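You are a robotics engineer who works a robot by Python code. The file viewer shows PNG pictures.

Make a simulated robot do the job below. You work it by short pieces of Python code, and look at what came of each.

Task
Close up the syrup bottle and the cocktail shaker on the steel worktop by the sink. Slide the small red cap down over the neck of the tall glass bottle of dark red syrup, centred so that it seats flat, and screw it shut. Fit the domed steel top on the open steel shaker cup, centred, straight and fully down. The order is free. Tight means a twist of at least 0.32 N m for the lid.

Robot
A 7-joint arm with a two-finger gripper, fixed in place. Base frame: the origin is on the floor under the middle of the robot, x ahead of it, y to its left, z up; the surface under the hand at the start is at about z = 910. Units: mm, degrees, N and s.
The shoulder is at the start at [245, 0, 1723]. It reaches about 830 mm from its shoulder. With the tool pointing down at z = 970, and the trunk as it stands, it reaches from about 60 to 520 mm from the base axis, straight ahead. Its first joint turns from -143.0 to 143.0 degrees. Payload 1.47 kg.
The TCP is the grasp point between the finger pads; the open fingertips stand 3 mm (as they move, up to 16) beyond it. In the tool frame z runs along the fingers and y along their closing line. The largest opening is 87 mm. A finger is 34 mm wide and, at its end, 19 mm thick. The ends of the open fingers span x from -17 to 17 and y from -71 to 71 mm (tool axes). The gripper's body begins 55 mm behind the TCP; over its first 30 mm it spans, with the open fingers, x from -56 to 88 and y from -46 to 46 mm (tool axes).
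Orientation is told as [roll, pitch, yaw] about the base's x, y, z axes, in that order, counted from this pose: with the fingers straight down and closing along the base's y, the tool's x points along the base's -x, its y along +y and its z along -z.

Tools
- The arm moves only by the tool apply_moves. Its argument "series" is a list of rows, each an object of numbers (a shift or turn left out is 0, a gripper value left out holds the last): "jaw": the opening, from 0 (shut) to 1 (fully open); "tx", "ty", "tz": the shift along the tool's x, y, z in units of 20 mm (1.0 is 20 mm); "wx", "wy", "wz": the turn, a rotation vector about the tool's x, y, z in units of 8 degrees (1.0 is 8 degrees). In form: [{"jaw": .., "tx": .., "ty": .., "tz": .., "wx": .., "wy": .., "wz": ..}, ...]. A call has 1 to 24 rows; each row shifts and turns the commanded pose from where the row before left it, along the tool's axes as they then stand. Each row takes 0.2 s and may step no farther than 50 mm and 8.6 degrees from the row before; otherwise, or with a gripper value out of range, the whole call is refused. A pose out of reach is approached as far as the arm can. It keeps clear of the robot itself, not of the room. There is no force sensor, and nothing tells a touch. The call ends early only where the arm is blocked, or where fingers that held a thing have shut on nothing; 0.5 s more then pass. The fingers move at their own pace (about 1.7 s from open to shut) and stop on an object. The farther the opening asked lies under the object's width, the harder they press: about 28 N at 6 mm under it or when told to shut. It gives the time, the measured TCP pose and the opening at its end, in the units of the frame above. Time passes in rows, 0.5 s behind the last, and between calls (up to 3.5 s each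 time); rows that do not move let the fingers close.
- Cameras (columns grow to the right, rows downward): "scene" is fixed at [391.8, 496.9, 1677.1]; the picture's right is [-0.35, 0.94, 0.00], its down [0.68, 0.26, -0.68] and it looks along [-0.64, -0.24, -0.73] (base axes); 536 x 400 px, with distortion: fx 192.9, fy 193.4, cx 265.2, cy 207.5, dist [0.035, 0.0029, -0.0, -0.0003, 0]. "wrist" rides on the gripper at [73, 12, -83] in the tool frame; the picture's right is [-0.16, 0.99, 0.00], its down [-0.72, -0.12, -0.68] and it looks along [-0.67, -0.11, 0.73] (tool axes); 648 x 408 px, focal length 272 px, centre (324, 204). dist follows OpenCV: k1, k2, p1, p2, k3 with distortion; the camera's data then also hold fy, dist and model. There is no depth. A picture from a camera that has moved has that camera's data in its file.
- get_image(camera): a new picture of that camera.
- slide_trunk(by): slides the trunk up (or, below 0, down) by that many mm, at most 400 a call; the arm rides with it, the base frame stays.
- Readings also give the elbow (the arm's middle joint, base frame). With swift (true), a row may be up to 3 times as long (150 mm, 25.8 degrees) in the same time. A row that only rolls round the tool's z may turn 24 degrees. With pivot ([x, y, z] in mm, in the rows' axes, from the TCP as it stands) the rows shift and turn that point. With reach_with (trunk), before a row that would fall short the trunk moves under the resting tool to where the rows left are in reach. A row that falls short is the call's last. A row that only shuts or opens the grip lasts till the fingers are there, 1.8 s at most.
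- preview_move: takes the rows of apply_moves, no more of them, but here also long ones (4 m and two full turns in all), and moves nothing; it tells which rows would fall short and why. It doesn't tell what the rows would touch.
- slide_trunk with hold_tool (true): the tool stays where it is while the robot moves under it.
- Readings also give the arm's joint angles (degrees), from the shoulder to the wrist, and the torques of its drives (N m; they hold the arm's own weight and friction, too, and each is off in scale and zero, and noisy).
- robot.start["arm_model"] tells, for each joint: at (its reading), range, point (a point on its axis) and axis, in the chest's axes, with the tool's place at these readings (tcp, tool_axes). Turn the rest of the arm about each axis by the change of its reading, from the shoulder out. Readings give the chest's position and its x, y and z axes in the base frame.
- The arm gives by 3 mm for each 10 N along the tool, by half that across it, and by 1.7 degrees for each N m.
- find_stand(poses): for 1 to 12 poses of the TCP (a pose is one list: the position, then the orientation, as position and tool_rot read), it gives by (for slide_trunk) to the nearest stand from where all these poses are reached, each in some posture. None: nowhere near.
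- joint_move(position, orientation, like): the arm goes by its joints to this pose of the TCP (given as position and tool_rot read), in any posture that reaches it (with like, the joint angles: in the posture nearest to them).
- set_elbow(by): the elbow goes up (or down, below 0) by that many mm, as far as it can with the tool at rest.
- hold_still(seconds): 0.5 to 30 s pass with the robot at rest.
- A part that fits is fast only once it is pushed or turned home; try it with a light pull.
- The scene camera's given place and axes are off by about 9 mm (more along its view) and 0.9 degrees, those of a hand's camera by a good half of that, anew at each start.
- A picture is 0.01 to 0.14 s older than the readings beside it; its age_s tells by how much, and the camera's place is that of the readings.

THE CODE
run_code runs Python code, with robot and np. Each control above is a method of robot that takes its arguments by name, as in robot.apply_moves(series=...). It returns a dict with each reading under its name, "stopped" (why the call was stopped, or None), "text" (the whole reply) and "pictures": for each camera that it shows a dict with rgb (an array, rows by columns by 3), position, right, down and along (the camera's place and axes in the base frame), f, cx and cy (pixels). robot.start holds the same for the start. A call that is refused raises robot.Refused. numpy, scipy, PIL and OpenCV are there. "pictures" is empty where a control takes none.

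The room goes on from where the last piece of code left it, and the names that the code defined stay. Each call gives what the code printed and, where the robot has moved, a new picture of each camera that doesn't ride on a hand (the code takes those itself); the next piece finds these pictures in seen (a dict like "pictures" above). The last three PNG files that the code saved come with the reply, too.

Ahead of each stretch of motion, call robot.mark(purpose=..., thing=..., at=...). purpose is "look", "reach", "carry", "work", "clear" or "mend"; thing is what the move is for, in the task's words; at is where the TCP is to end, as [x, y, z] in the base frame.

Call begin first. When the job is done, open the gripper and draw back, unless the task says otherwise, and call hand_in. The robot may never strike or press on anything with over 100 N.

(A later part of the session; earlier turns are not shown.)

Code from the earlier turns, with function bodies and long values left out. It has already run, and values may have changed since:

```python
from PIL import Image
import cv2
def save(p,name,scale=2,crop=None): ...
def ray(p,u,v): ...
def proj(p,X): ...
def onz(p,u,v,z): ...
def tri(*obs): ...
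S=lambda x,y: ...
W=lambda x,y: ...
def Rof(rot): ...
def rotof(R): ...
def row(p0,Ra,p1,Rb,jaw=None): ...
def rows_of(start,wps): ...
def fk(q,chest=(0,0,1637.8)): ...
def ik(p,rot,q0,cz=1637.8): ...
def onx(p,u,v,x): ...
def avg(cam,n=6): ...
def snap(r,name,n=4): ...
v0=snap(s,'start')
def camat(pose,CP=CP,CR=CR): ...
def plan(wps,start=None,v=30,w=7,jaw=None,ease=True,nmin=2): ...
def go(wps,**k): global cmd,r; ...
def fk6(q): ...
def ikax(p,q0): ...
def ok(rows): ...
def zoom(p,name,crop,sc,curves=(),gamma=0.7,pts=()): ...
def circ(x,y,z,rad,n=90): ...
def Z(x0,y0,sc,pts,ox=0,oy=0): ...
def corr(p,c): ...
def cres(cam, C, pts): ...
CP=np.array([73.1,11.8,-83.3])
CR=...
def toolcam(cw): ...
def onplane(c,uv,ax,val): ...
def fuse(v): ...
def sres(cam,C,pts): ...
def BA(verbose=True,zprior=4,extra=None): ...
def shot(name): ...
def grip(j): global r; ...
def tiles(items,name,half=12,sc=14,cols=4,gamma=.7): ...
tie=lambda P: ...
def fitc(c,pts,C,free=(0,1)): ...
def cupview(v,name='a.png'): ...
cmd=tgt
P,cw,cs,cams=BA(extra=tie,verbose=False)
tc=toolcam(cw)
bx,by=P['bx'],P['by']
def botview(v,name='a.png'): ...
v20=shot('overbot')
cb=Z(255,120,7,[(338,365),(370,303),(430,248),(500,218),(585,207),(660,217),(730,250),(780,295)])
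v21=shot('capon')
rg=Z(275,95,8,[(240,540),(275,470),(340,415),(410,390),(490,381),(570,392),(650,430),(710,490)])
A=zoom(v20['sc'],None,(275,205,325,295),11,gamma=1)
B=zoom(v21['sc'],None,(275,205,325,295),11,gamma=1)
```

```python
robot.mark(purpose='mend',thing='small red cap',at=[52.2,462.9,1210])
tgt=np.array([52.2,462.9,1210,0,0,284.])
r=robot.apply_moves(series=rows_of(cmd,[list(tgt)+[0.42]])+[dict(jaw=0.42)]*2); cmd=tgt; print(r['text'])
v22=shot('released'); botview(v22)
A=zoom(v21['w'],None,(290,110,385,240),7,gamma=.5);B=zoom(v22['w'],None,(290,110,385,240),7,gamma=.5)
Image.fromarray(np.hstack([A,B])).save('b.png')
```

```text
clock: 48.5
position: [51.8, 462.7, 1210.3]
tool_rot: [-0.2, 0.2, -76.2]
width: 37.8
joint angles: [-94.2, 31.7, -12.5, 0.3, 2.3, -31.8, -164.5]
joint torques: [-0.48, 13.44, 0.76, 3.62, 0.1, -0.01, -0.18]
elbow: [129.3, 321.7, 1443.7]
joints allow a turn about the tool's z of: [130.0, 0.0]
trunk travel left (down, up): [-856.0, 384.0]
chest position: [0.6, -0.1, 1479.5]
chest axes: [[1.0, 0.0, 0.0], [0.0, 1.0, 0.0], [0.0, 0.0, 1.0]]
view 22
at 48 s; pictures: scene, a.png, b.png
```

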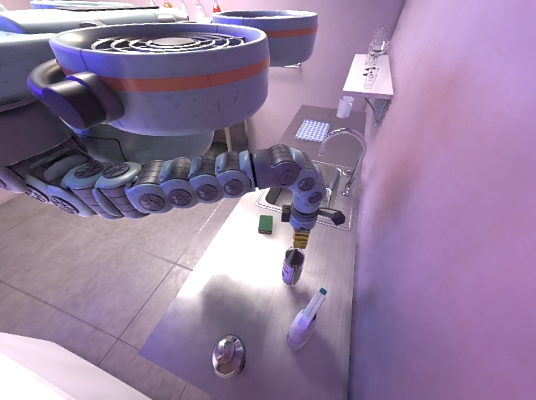

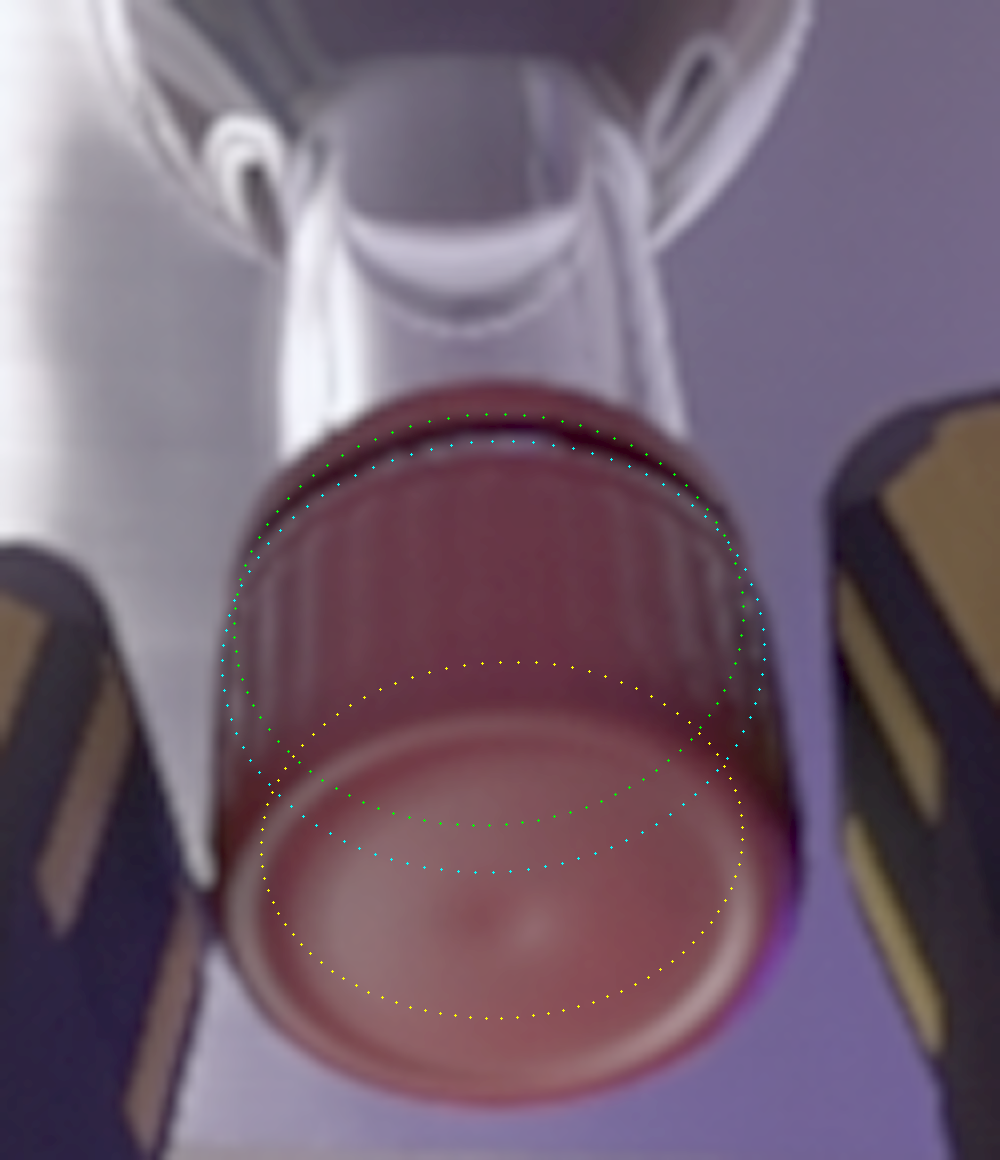

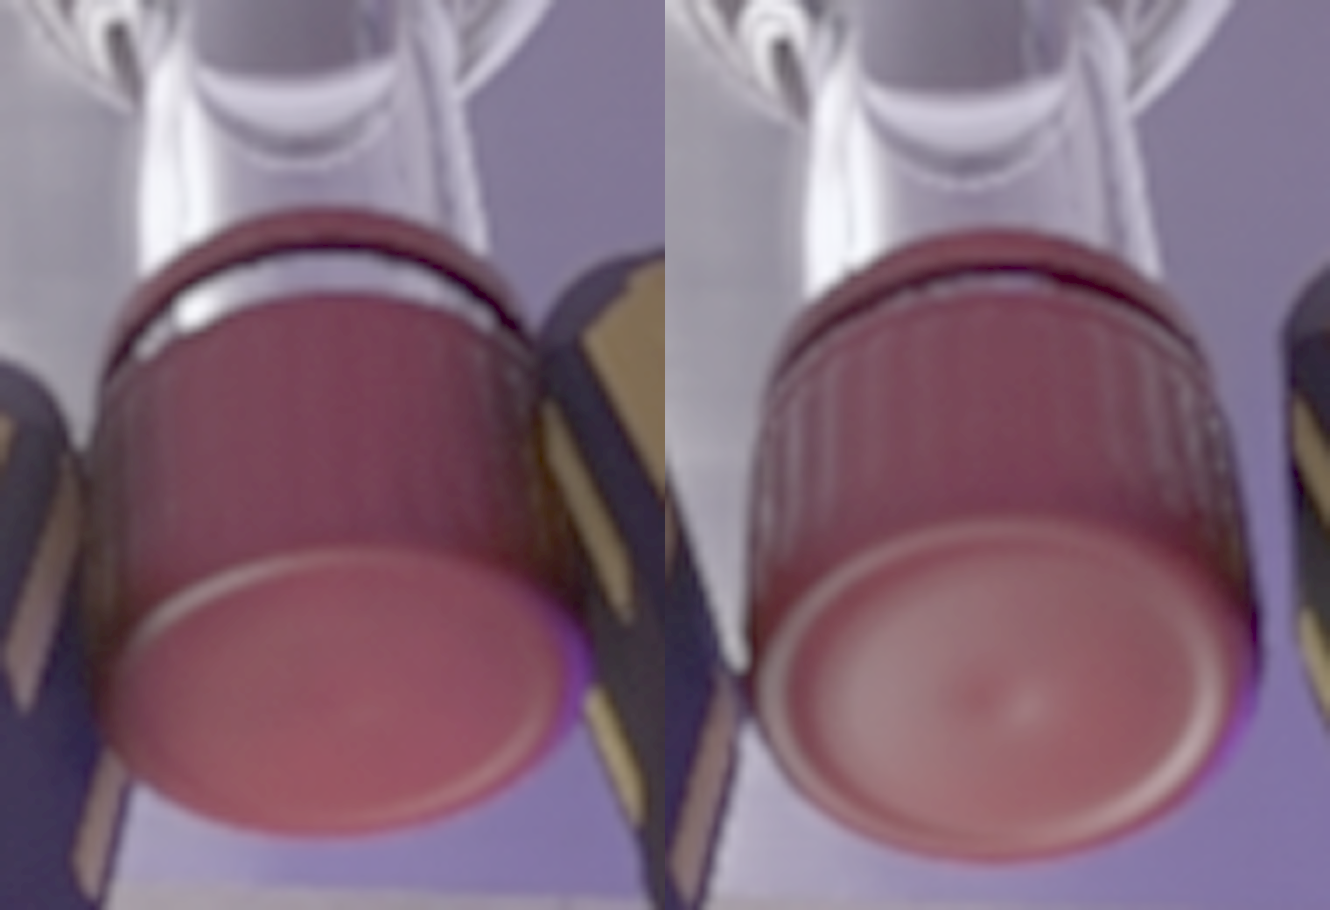

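```python
robot.mark(purpose='work',thing='small red cap',at=[52.2,462.9,1206])
t1=[52.2,462.9,1208.5,0,0,284.]
r=robot.apply_moves(series=rows_of(cmd,[t1+[0.42]])+[dict(jaw=0.0)]); cmd=np.array(t1); print(r['text'])
v23=shot('regripcap')
def turn(steps,z=None):
    global r,cmd
    pts=[]; p=cmd.copy()
    if z is not None:
        p[2]=z; p[5]-=min(steps[0],8); pts.append(list(p)); steps=steps[1:]
    rows=rows_of(cmd,pts)
    for a in steps: p[5]-=a; rows.append(dict(wz=a/8))
    if not ok(rows): return
    r=robot.apply_moves(series=rows); cmd=p; print('cmd',cmd); print(r['text'])
    if r['stopped']: cmd=np.r_[r['position'],r['tool_rot']]; cmd[5]+=360*round((p[5]-cmd[5])/360)
turn([6,14,20,20,20,20,20,20,20,14,6],z=1206)
v24=shot('turn180'); botview(v24)
def two(a,b):
    A=zoom(a['w'],None,(290,110,385,240),7,gamma=.5);B=zoom(b['w'],None,(290,110,385,240),7,gamma=.5)
    Image.fromarray(np.hstack([A,B])).save('a.png')
    A=zoom(a['sc'],None,(270,215,320,295),11,gamma=1);B=zoom(b['sc'],None,(270,215,320,295),11,gamma=1)
    Image.fromarray(np.hstack([A,B])).save('c.png'); save(b['w'],'b.png',2)
two(v23,v24)
```

```text
clock: 49.6
position: [51.9, 461.9, 1209.4]
tool_rot: [-0.2, 0.2, -76.3]
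width: 23.1
joint angles: [-94.2, 31.7, -12.4, 0.3, 2.3, -31.9, -164.5]
joint torques: [0.09, 9.9, 1.53, 1.23, 0.01, 0.58, -0.11]
elbow: [129.3, 321.7, 1443.7]
joints allow a turn about the tool's z of: [130.0, 0.0]
trunk travel left (down, up): [-856.0, 384.0]
chest position: [0.6, 0.0, 1479.6]
chest axes: [[1.0, 0.0, 0.0001], [0.0, 1.0, 0.0002], [-0.0001, -0.0002, 1.0]]
view 23
11 every row is in reach
cmd [  52.2  462.9 1206.     0.     0.   104. ]
clock: 52.1
position: [52.5, 463.4, 1209.0]
tool_rot: [-0.1, 0.2, 103.9]
width: 23.1
joint angles: [-97.0, 33.1, -10.8, -1.8, 3.4, -30.5, 14.3]
joint torques: [0.14, 7.17, 1.68, 0.3, -0.2, 0.46, -0.01]
elbow: [128.0, 321.2, 1451.6]
joints allow a turn about the tool's z of: [110.0, -180.0]
trunk travel left (down, up): [-856.0, 384.0]
chest position: [-1.1, 0.2, 1476.0]
chest axes: [[1.0, 0.0, 0.0], [0.0, 1.0, 0.0002], [0.0, -0.0002, 1.0]]
view 24
at 52 s; pictures: scene, a.png, c.png, b.png
```

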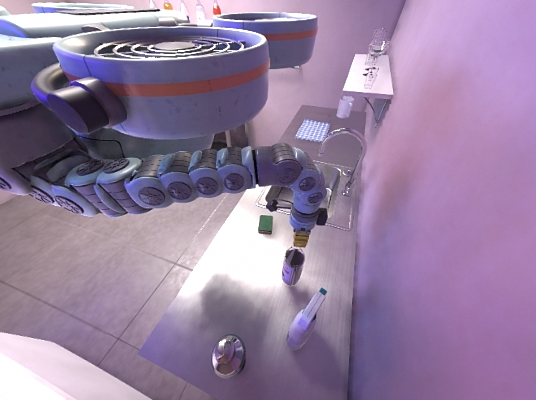

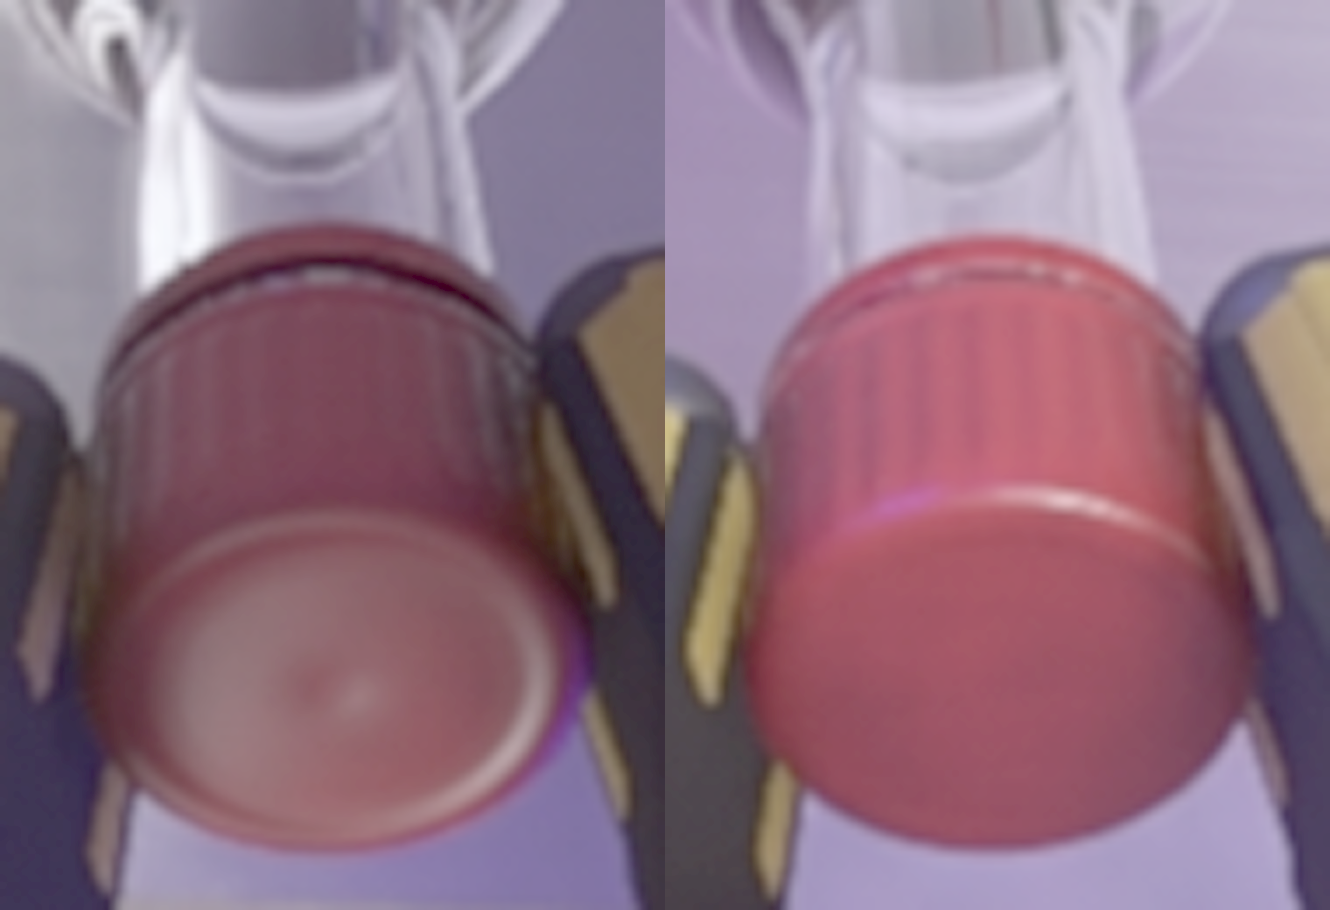

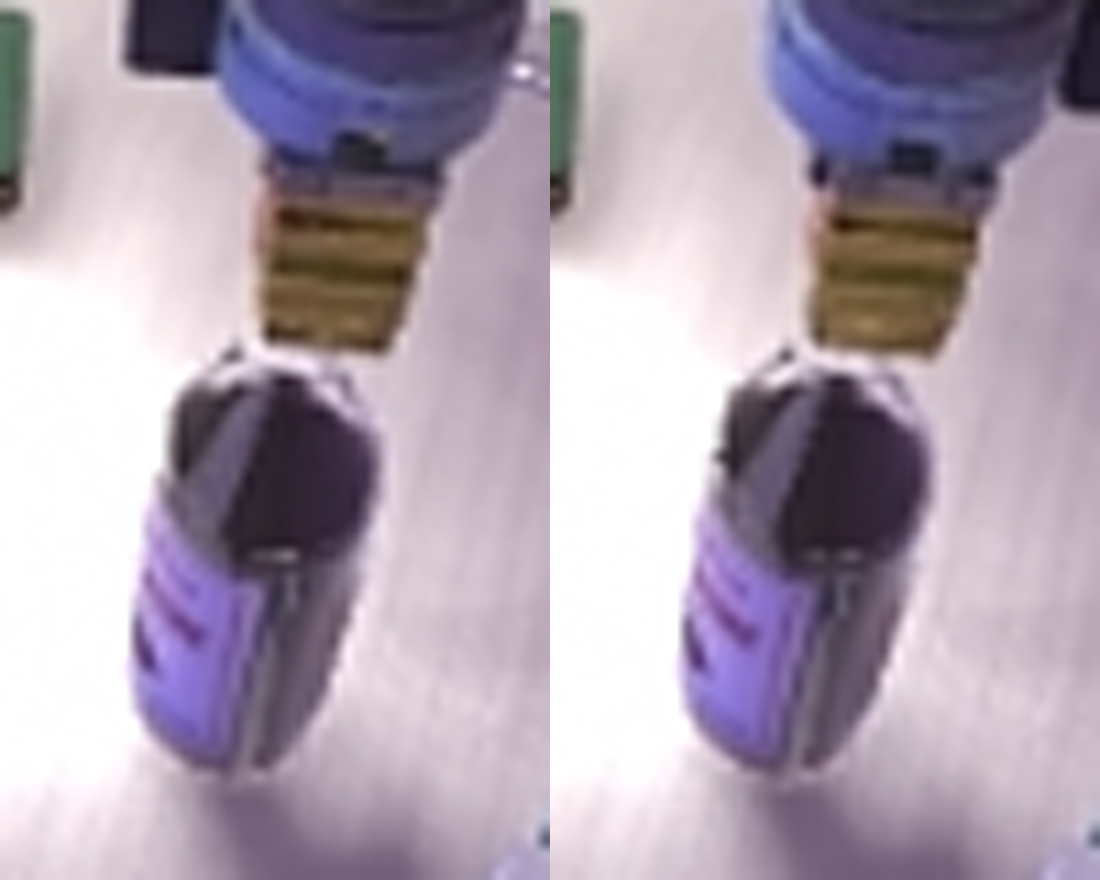

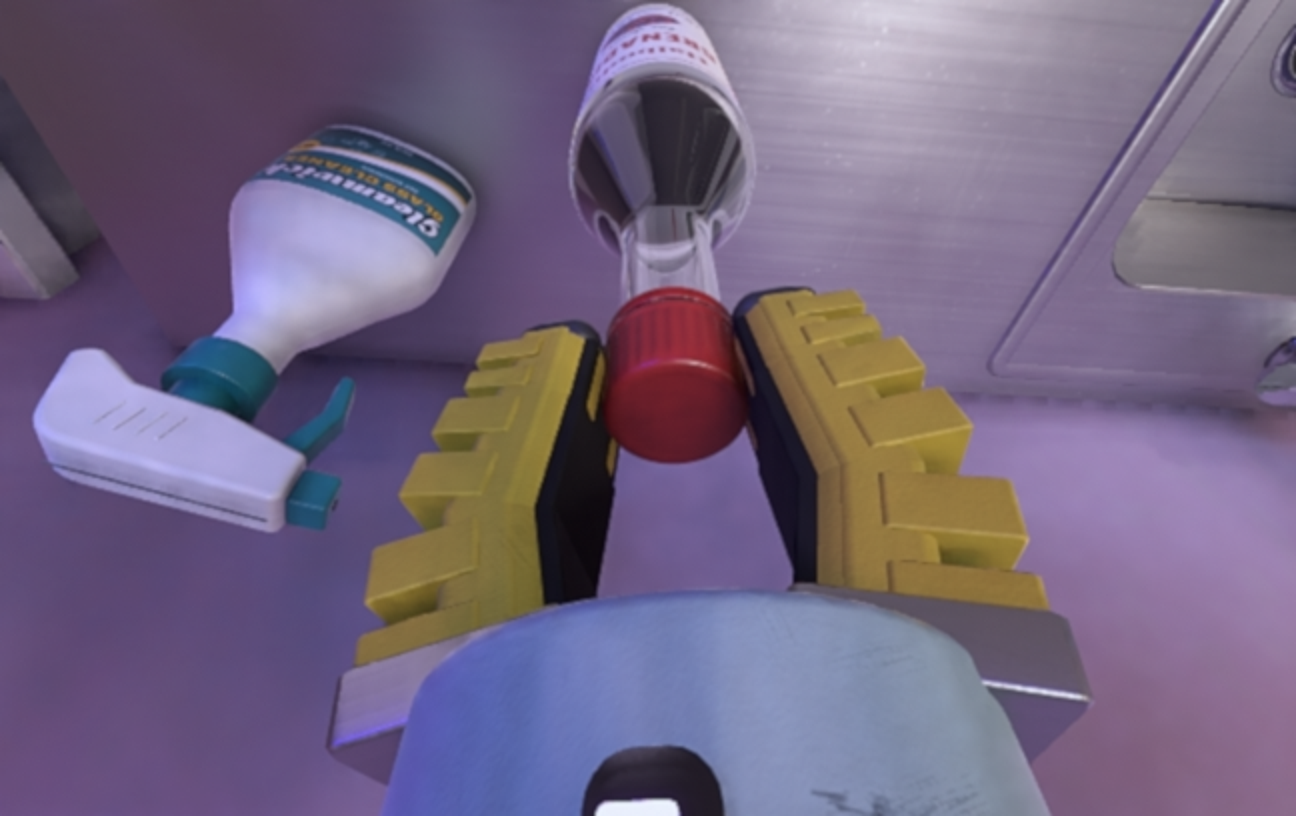

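```python
robot.mark(purpose='work',thing='small red cap',at=[52.2,462.9,1206])
turn([6,14,20,20,16,10,4],z=1201)
v25=shot('turn270'); two(v24,v25)
```

```text
7 every row is in reach
cmd [  52.2  462.9 1201.     0.     0.    14. ]
clock: 54.2
position: [52.5, 465.1, 1207.8]
tool_rot: [0.1, -0.4, 13.9]
width: 24.0
joint angles: [-111.3, 35.1, -1.0, -5.5, 0.2, -27.7, 99.4]
joint torques: [-0.94, -3.39, 0.09, -5.63, 0.8, 0.11, 0.05]
elbow: [110.9, 321.8, 1470.8]
joints allow a turn about the tool's z of: [20.0, -270.0]
trunk travel left (down, up): [-851.0, 389.0]
chest position: [-0.9, 0.5, 1476.1]
chest axes: [[1.0, 0.0, 0.0005], [0.0, 1.0, 0.0011], [-0.0005, -0.0011, 1.0]]
view 25
at 54 s; pictures: scene, a.png, c.png, b.png
```

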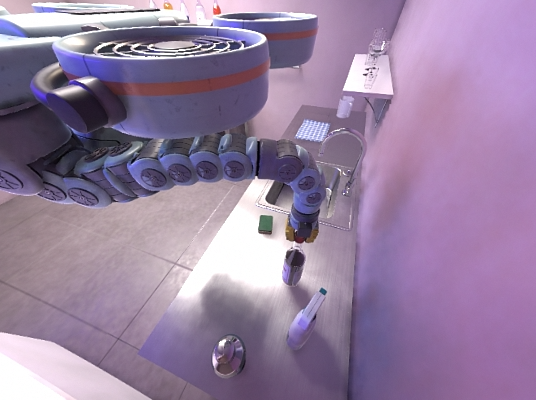

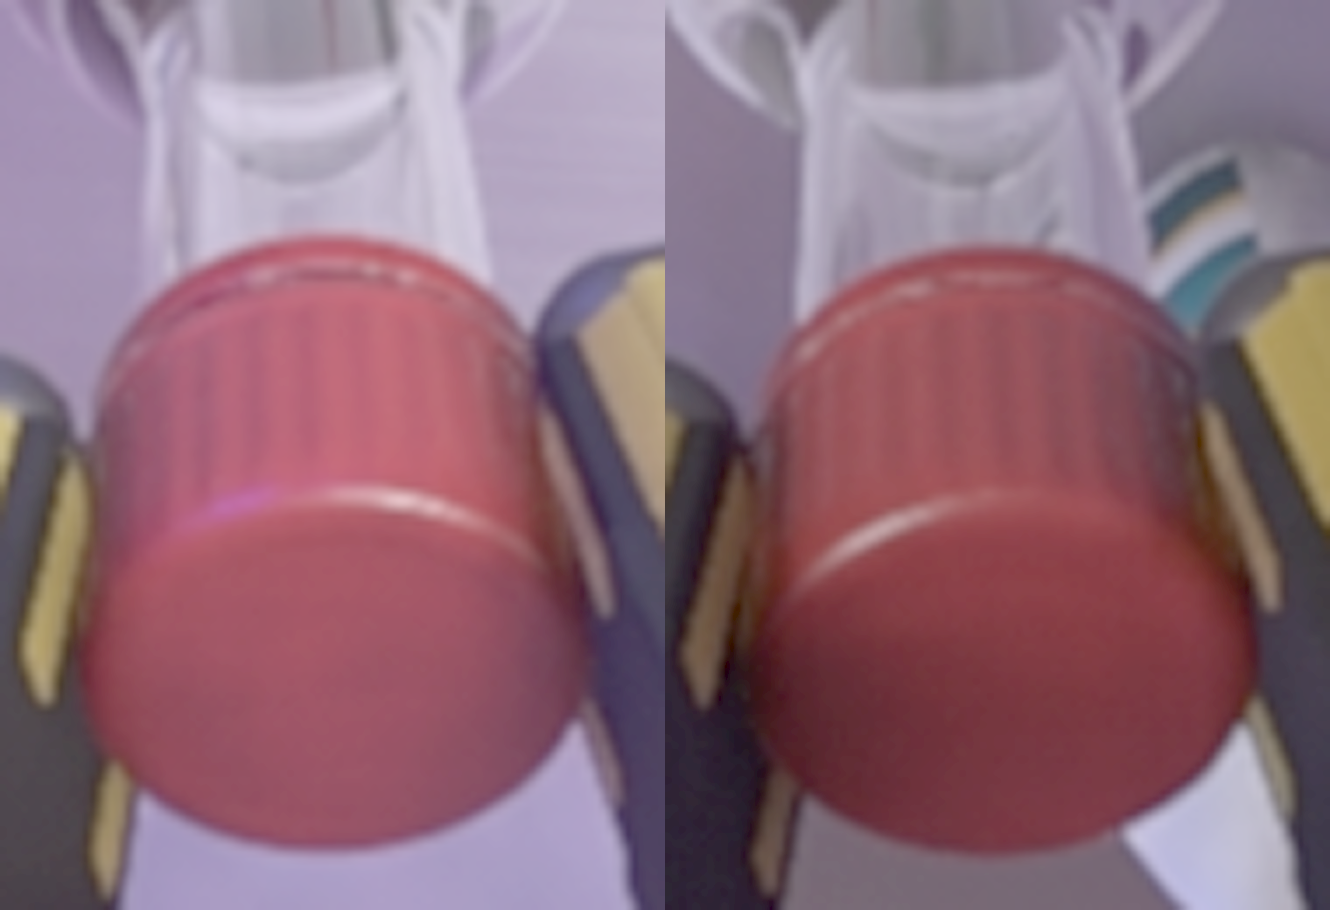

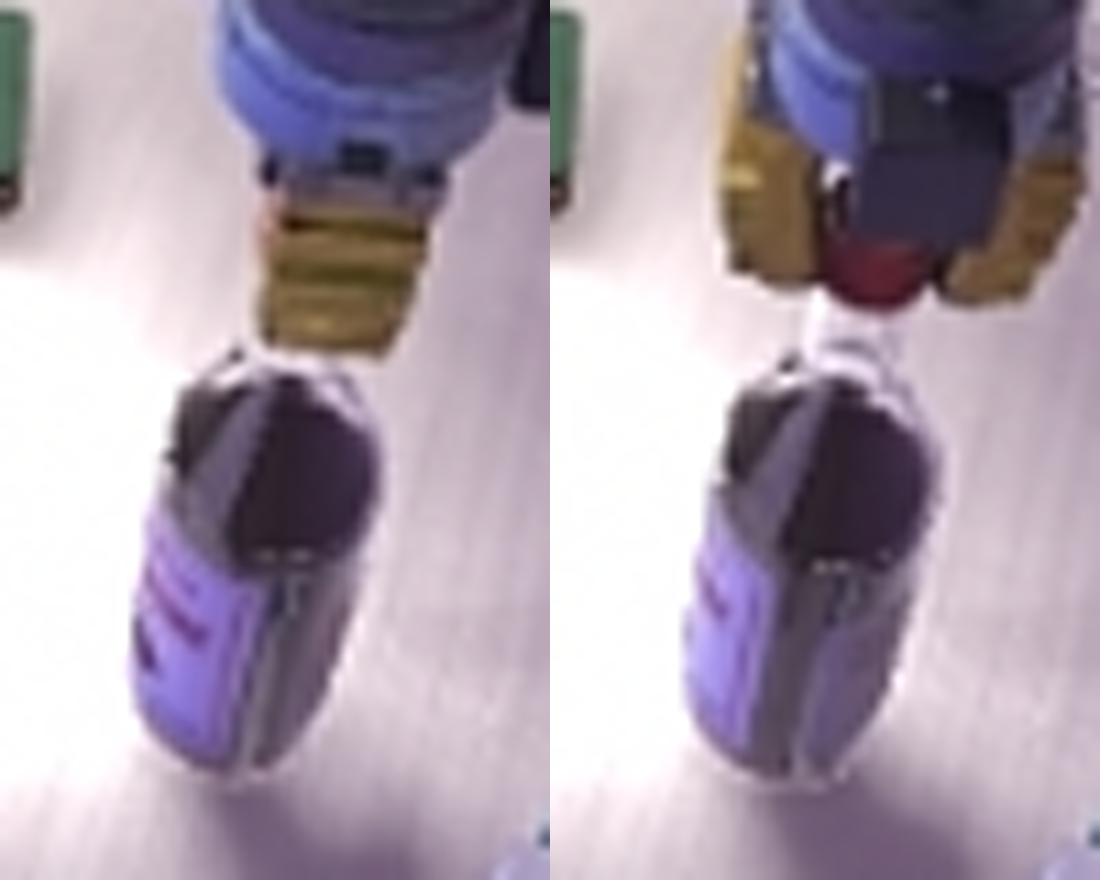

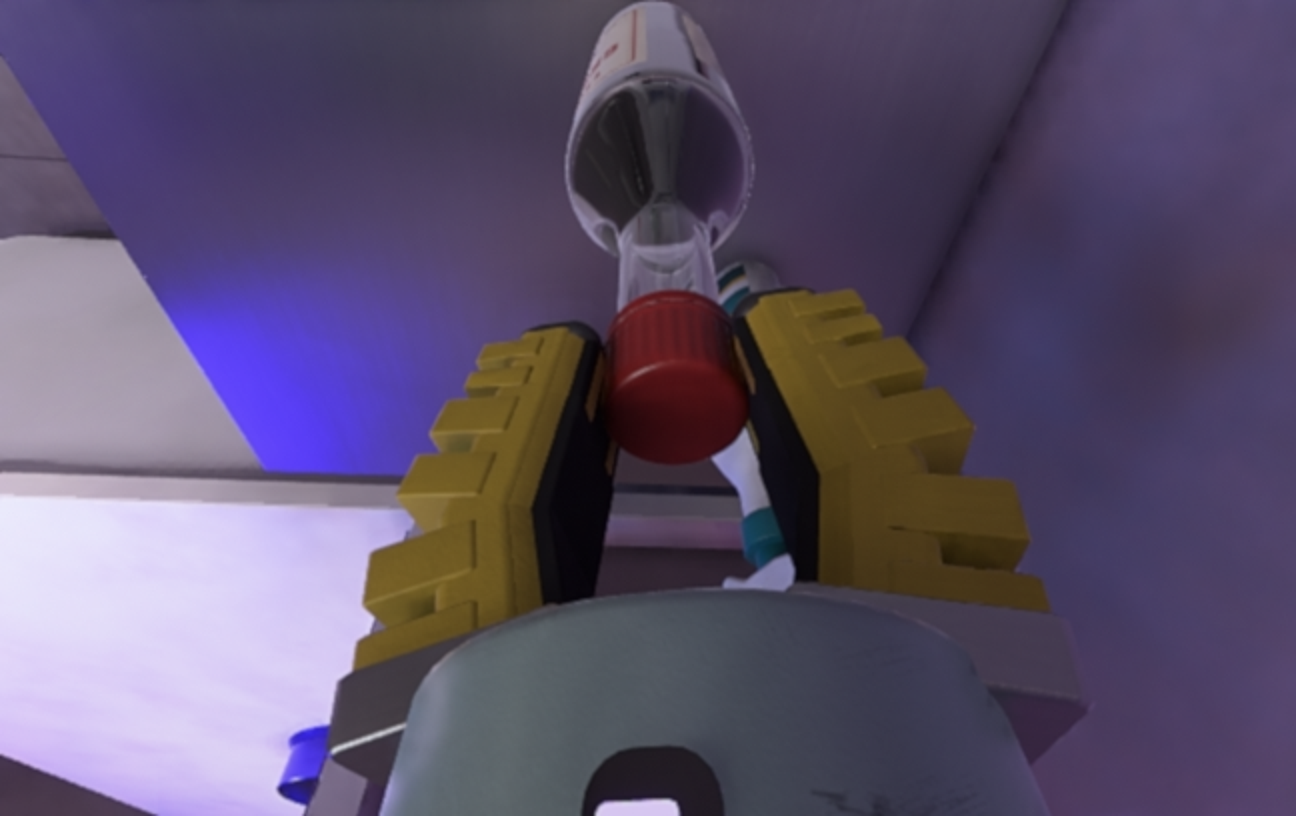

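```python
def unwrap(c,bx,by,R=36.4,z=(925,1075),a=(-180,360),sc=2):
    A=np.radians(np.arange(a[0],a[1],1/sc)); Zs=np.arange(z[1],z[0],-1/1.5)
    AA,ZZ=np.meshgrid(A,Zs); X=np.stack([bx+R*np.cos(AA),by+R*np.sin(AA),ZZ],-1)
    uv=(proj(c,X.reshape(-1,3))-.5).reshape(*AA.shape,2).astype(np.float32)
    im=cv2.remap(c['rgb'],uv[...,0],uv[...,1],cv2.INTER_CUBIC)
    vis=((c['position'][0]-X[...,0])*np.cos(AA)+(c['position'][1]-X[...,1])*np.sin(AA))>0
    im[~vis]=0
    for t in range(a[0],a[1],10): im[:(12 if t%30==0 else 5),(t-a[0])*sc]=(0,255,0)
    return im
def sccam(v): return dict(cams['s'],rgb=v['sc']['rgb'])
ims=[unwrap(c,bx,by,a=(90,450),sc=3) for c in (cams[1],corr(v24['w'],cw),corr(v25['w'],cw),sccam(v0),sccam(v24),sccam(v25))]
Image.fromarray(np.vstack(ims)).save('a.png')
for z in (1201,1196,1192):
    print(z,robot.preview_move(series=rows_of(cmd,[[52.2,462.9,z,0,0,14]]+[[52.2,462.9,z,0,0,14-5*i] for i in range(1,13)]))['text'])
T=[]
for i in range(3):
    h=robot.hold_still(seconds=0.5); T.append(h['joint torques']); print(h['position'],h['tool_rot'],h['joint torques'],h['joint angles'])
```

```text
1201 every row is in reach
1196 every row is in reach
1192 every row is in reach
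[52.5, 465.1, 1207.8] [0.1, -0.4, 13.8] [-1.01, -2.85, 0.03, -5.67, 0.71, 0.11, 0.05] [-111.3, 35.1, -1.0, -5.5, 0.2, -27.7, 99.5]
[52.5, 465.1, 1207.8] [0.1, -0.4, 13.8] [-0.92, -2.93, -0.28, -5.46, 0.76, 0.1, -0.01] [-111.3, 35.1, -1.0, -5.5, 0.2, -27.7, 99.5]
[52.5, 465.1, 1207.8] [0.2, -0.4, 13.8] [-1.0, -2.91, -0.14, -5.5, 0.75, 0.16, -0.06] [-111.3, 35.1, -1.0, -5.5, 0.2, -27.7, 99.5]
at 56 s; pictures: scene, a.png
```

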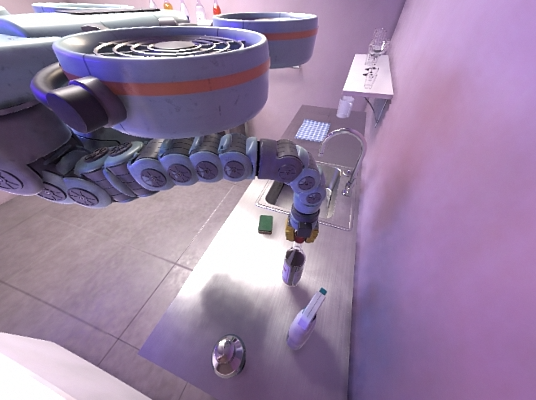

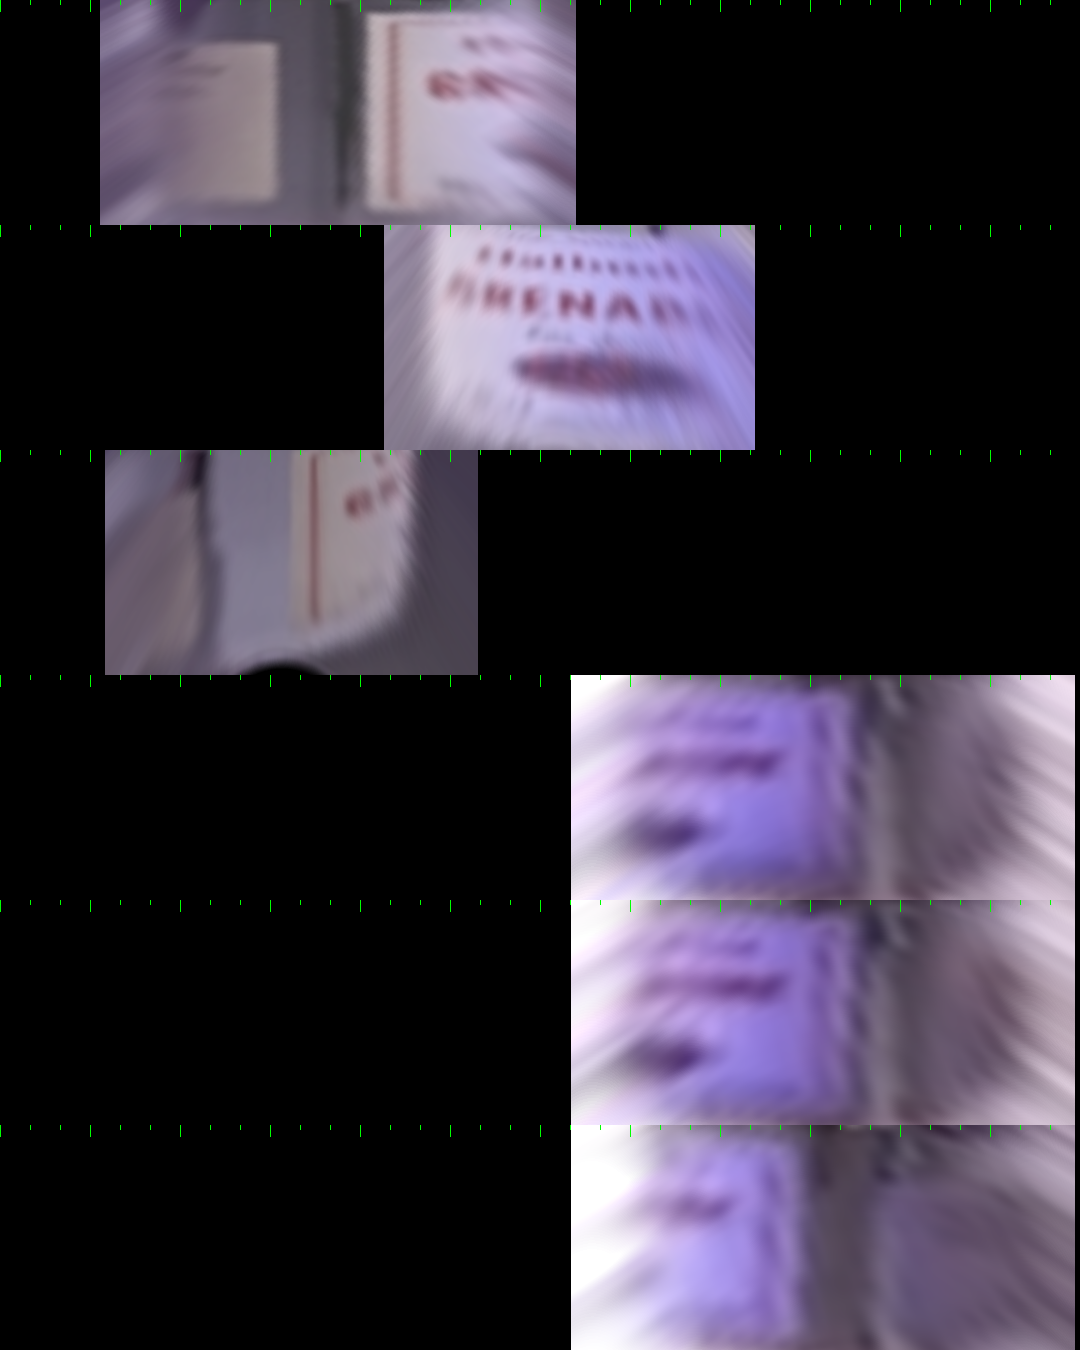

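```python
def strips(v):
    c=dict(tc,rgb=v['w']['rgb']); out=[]
    for R,zs in ((36.4,np.arange(165,260,2.)),(15.7,np.arange(3,13,.25))):
        A=np.radians(np.arange(-60,70,.125)); AA,ZZ=np.meshgrid(A,zs)
        X=np.stack([R*np.cos(AA),R*np.sin(AA),ZZ],-1); uv=(proj(c,X.reshape(-1,3))-.5).reshape(*AA.shape,2).astype(np.float32)
        out.append(cv2.remap(c['rgb'].astype(np.float32),uv[...,0],uv[...,1],cv2.INTER_CUBIC))
    return out
from scipy.ndimage import gaussian_filter1d as gf
def shift(a,b,maxd,w=(200,840)):
    a=a.mean((0,2)); b=b.mean((0,2)); a=gf(a,4)-gf(a,40); b=gf(b,4)-gf(b,40)
    ds=np.arange(-int(maxd*8),int(maxd*8)+1); cc=[np.corrcoef(a[w[0]:w[1]],b[w[0]+d:w[1]+d])[0,1] for d in ds]
    return float(ds[np.argmax(cc)]/8),round(float(max(cc)),2)
def report(a,b):
    sa,sb=strips(a),strips(b); print('label shift vs hand',shift(sa[0],sb[0],24),'rib shift vs hand',shift(sa[1],sb[1],5.5))
def stripimg(vs):
    ims=[]
    for k in (0,1):
        for v in vs:
            s_=strips(v)[k]; lo_,hi_=np.percentile(s_,[1,99]); 
            if k: g=s_.mean(2); g=g-gf(g,50,axis=1); s_=np.repeat((128+g*18)[...,None],3,2)
            else: s_=(s_-lo_)/(hi_-lo_)*255
            s_=np.clip(s_,0,255); s_[0]=0; ims.append(s_.astype(np.uint8))
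    Image.fromarray(np.vstack(ims)).save('b.png')
robot.mark(purpose='work',thing='small red cap',at=[52.2,462.9,1206])
rows=rows_of(cmd,[[52.2,462.9,1198.5,0,0,14],[52.2,462.9,1196,0,0,13.5]]+[[52.2,462.9,1196,0,0,y] for y in (12,10.5,9,8)])
r=robot.apply_moves(series=rows); cmd=np.array([52.2,462.9,1196,0,0,8.]); print(r['text'])
v26=shot('t1'); two(v25,v26); report(v25,v26); stripimg([v24,v25,v26])
```

```text
clock: 57.2
position: [50.6, 463.8, 1205.9]
tool_rot: [0.3, -0.1, 8.1]
width: 28.6
joint angles: [-112.2, 35.1, -0.5, -5.7, 0.0, -27.4, 105.0]
joint torques: [0.6, -13.16, 1.7, -13.64, -0.29, -0.08, 0.08]
elbow: [109.0, 321.1, 1469.7]
joints allow a turn about the tool's z of: [10.0, -280.0]
trunk travel left (down, up): [-851.0, 389.0]
chest position: [-0.0, 0.9, 1476.1]
chest axes: [[1.0, 0.0, 0.0001], [0.0, 1.0, 0.0016], [-0.0001, -0.0016, 1.0]]
view 26
label shift vs hand (-2.125, 0.91) rib shift vs hand (0.25, 0.97)
at 57 s; pictures: scene, a.png, c.png, b.png
```

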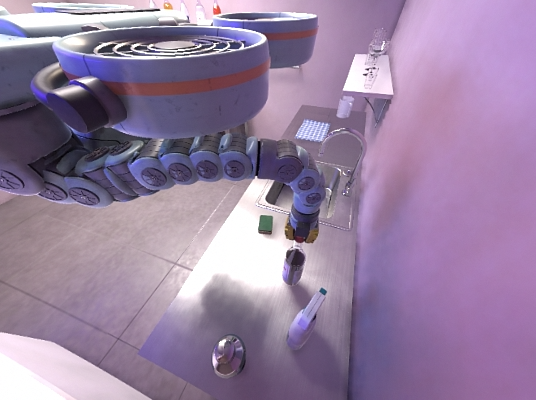

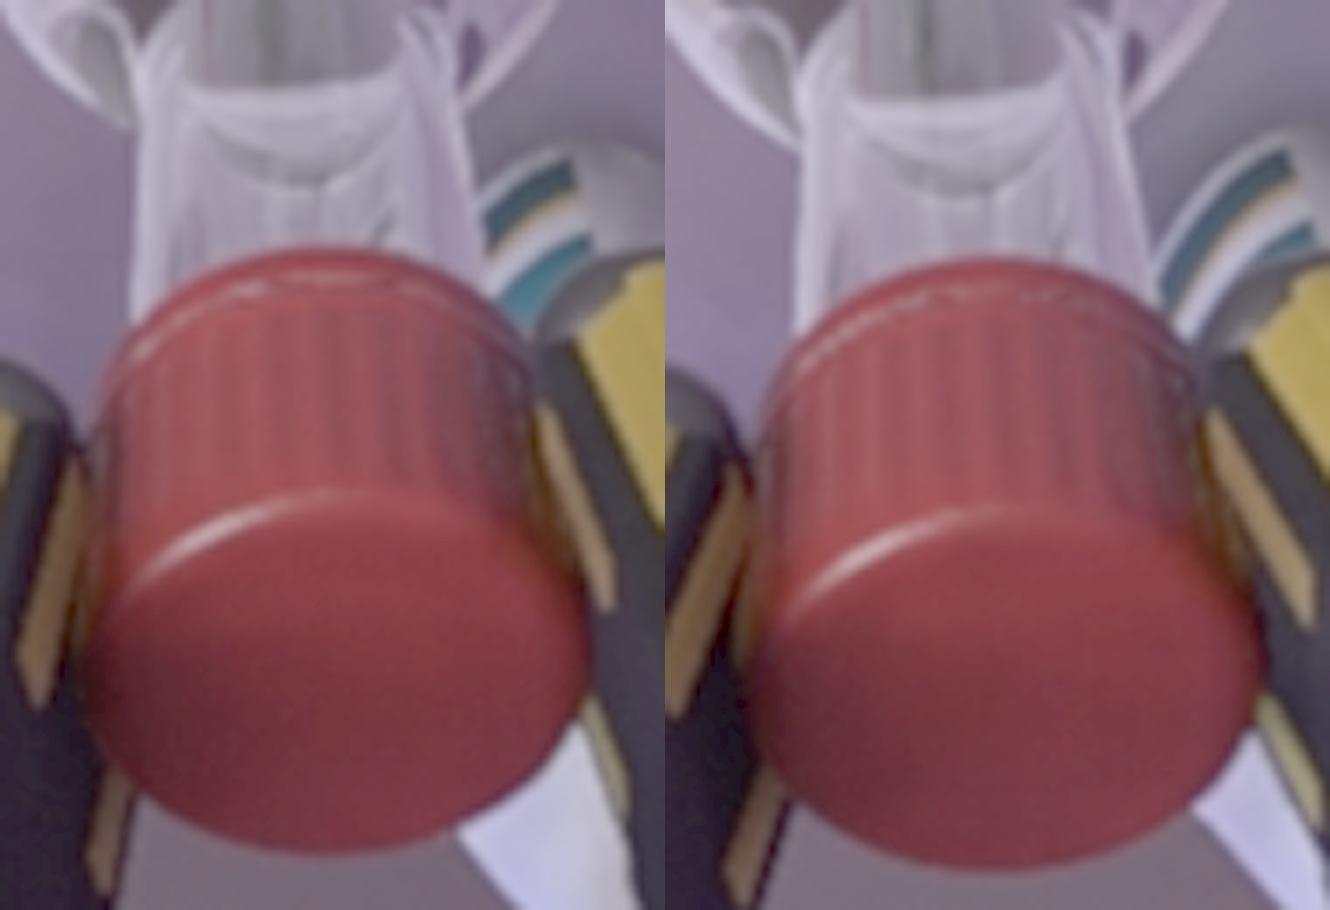

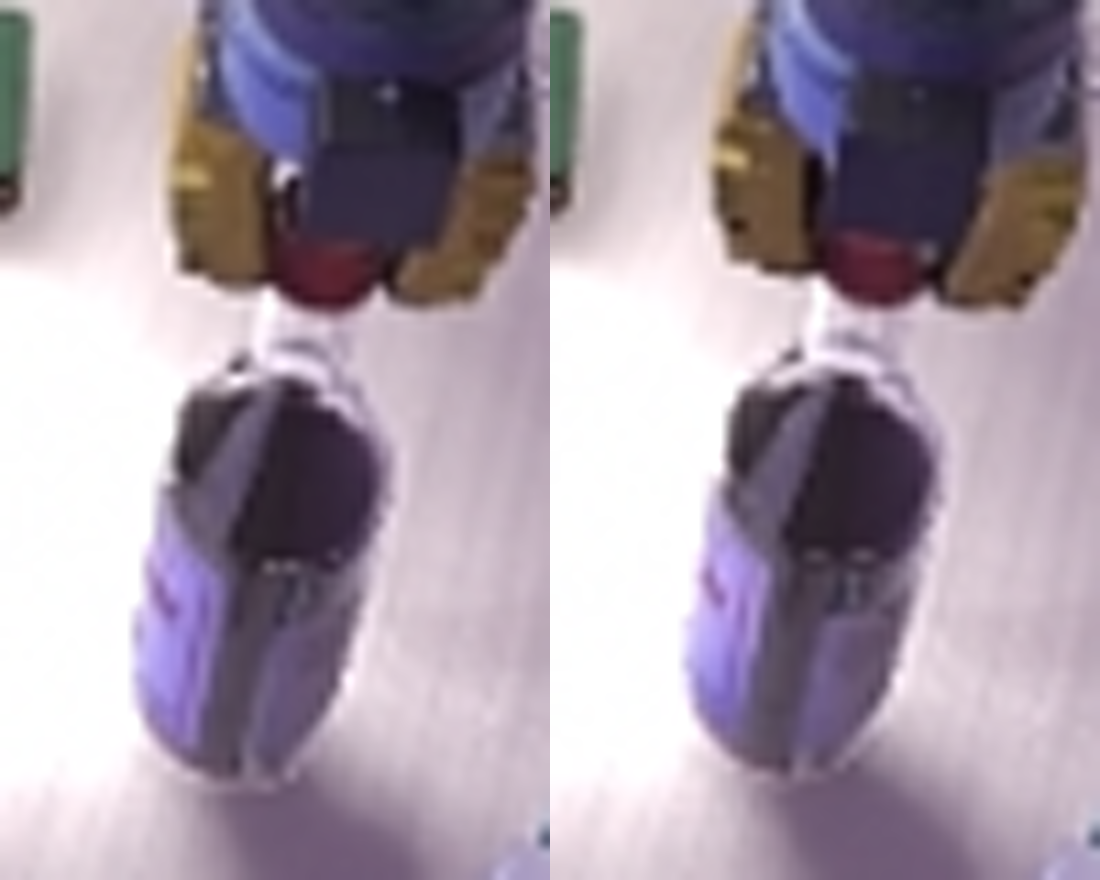

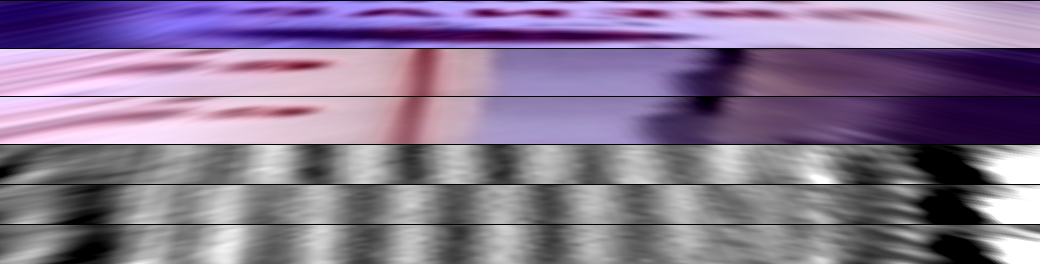

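```python
def creep(n,a=0.5,k=2):
    global r
    for i in range(n):
        r=robot.apply_moves(series=[dict(wz=a/8)]*k); cmd[5]-=a*k
        print(round(cmd[5],1),r['position'],r['tool_rot'],r['width'],r['joint torques'],r['joint angles'][6],r['stopped'])
        if r['stopped']: break
robot.mark(purpose='work',thing='small red cap',at=[52.2,462.9,1206])
creep(3)
v27=shot('t2'); two(v26,v27); report(v26,v27); stripimg([v25,v26,v27])
```

```text
7.0 [50.6, 463.9, 1205.9] [0.4, 0.1, 7.2] 28.6 [0.51, -13.26, 1.74, -12.57, -0.09, -0.9, 0.1] 105.7 None
6.0 [50.5, 464.0, 1205.8] [0.4, 0.0, 6.5] 28.6 [0.35, -13.97, 2.28, -11.65, -0.14, -0.85, 0.16] 106.6 None
5.0 [50.4, 464.1, 1205.9] [0.4, -0.3, 5.3] 28.6 [0.7, -11.67, 2.4, -11.27, 0.01, -1.28, 0.19] 107.7 None
view 27
label shift vs hand (-1.0, 0.99) rib shift vs hand (-0.25, 1.0)
at 59 s; pictures: scene, a.png, c.png, b.png
```

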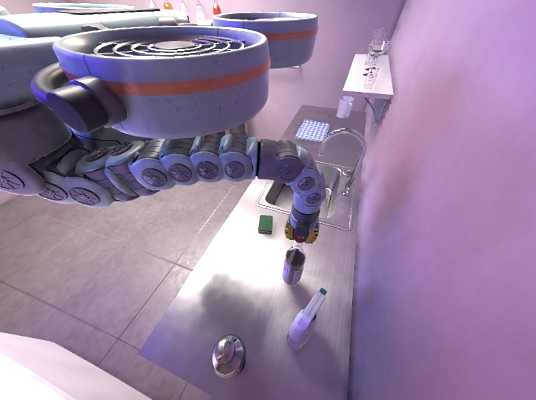

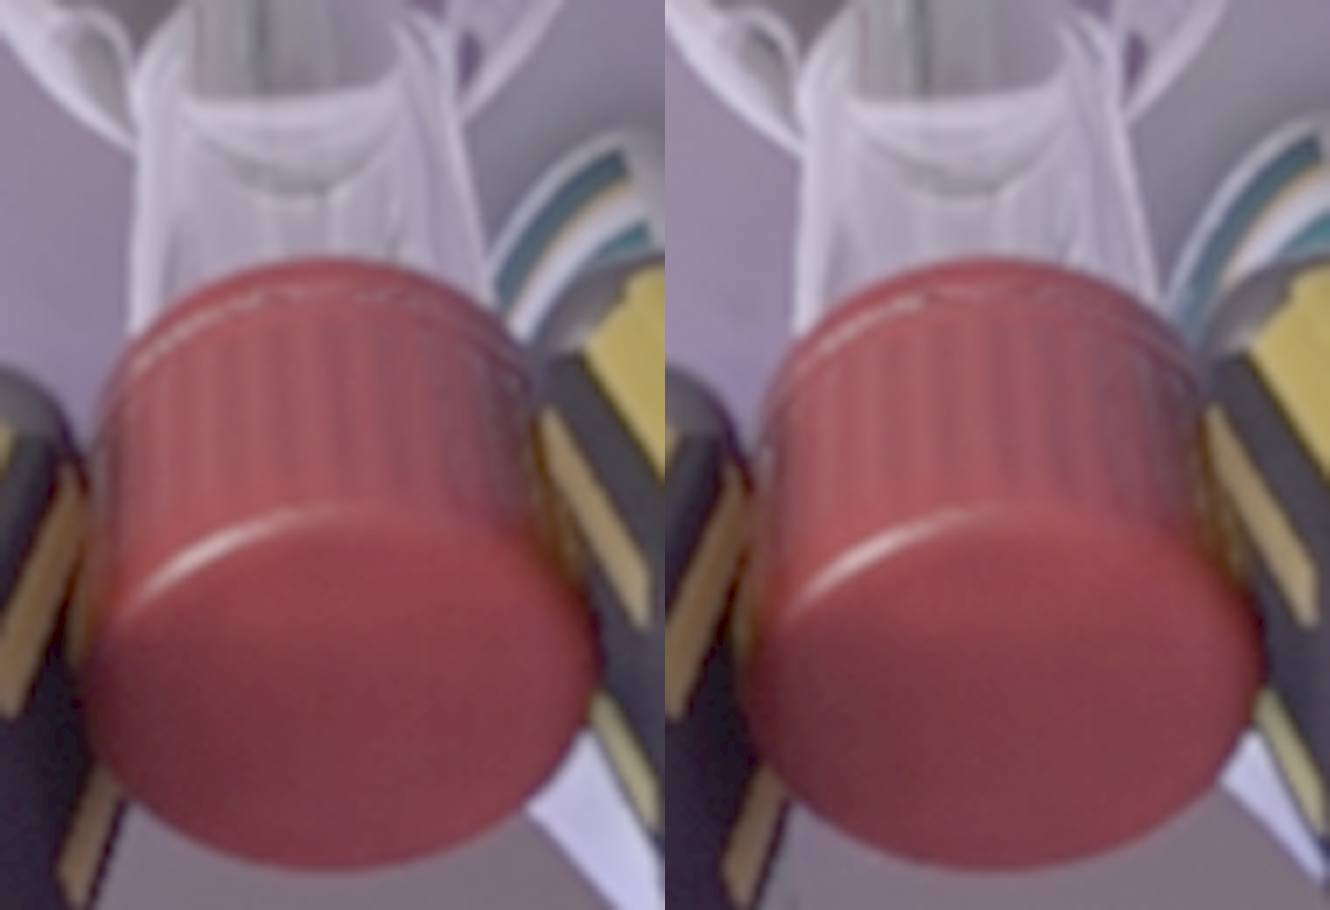

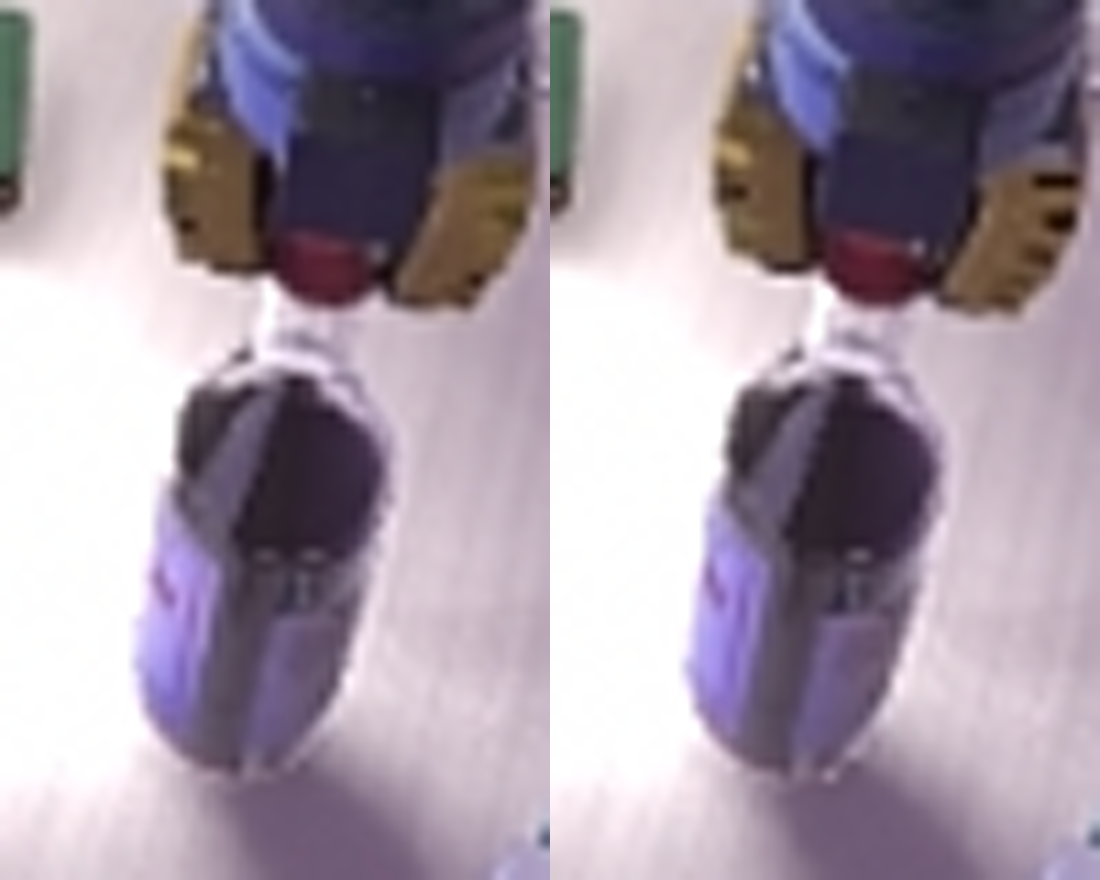

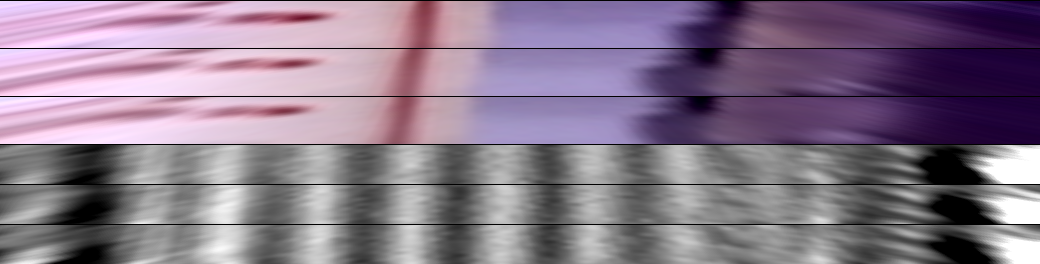

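```python
robot.mark(purpose='work',thing='small red cap',at=[52.2,462.9,1204])
rows=rows_of(cmd,[[52.2,462.9,1194.3,0,0,5],[52.2,462.9,1192.6,0,0,5],[52.2,462.9,1191,0,0,4.5],[52.2,462.9,1191,0,0,4]])
r=robot.apply_moves(series=rows); cmd=np.array([52.2,462.9,1191,0,0,4.]); print(r['text'])
v28=shot('t3'); report(v27,v28)
if not r['stopped'] and r['position'][2]>1201:
    creep(3)
v29=shot('t4'); two(v27,v29); report(v28,v29); stripimg([v27,v28,v29])
```

```text
clock: 60.0
position: [48.6, 465.9, 1204.5]
tool_rot: [0.6, 0.0, 4.2]
width: 34.5
joint angles: [-112.8, 35.0, -0.1, -5.7, -0.2, -27.3, 108.7]
joint torques: [1.18, -21.92, 2.46, -13.96, -0.32, -1.19, 0.17]
elbow: [110.1, 321.3, 1465.6]
joints allow a turn about the tool's z of: [10.0, -280.0]
trunk travel left (down, up): [-851.0, 389.0]
chest position: [-0.0, 1.0, 1476.2]
chest axes: [[1.0, 0.0, 0.0001], [0.0, 1.0, 0.002], [-0.0001, -0.002, 1.0]]
view 28
label shift vs hand (-0.875, 0.98) rib shift vs hand (-0.375, 0.98)
3.0 [50.1, 466.6, 1204.6] [0.7, 0.0, 3.5] 35.0 [1.05, -23.16, 2.28, -13.88, -0.43, -0.99, 0.13] 109.5 None
2.0 [49.8, 466.6, 1204.6] [0.7, 0.0, 2.1] 34.6 [1.16, -20.68, 2.46, -14.9, -0.22, -1.98, 0.13] 110.6 None
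1.0 [49.7, 466.6, 1204.6] [0.8, 0.0, 1.7] 34.6 [0.68, -19.78, 2.26, -14.22, -0.09, -1.34, 0.16] 111.3 None
view 29
label shift vs hand (-1.625, 0.97) rib shift vs hand (0.0, 0.99)
at 62 s; pictures: scene, a.png, c.png, b.png
```

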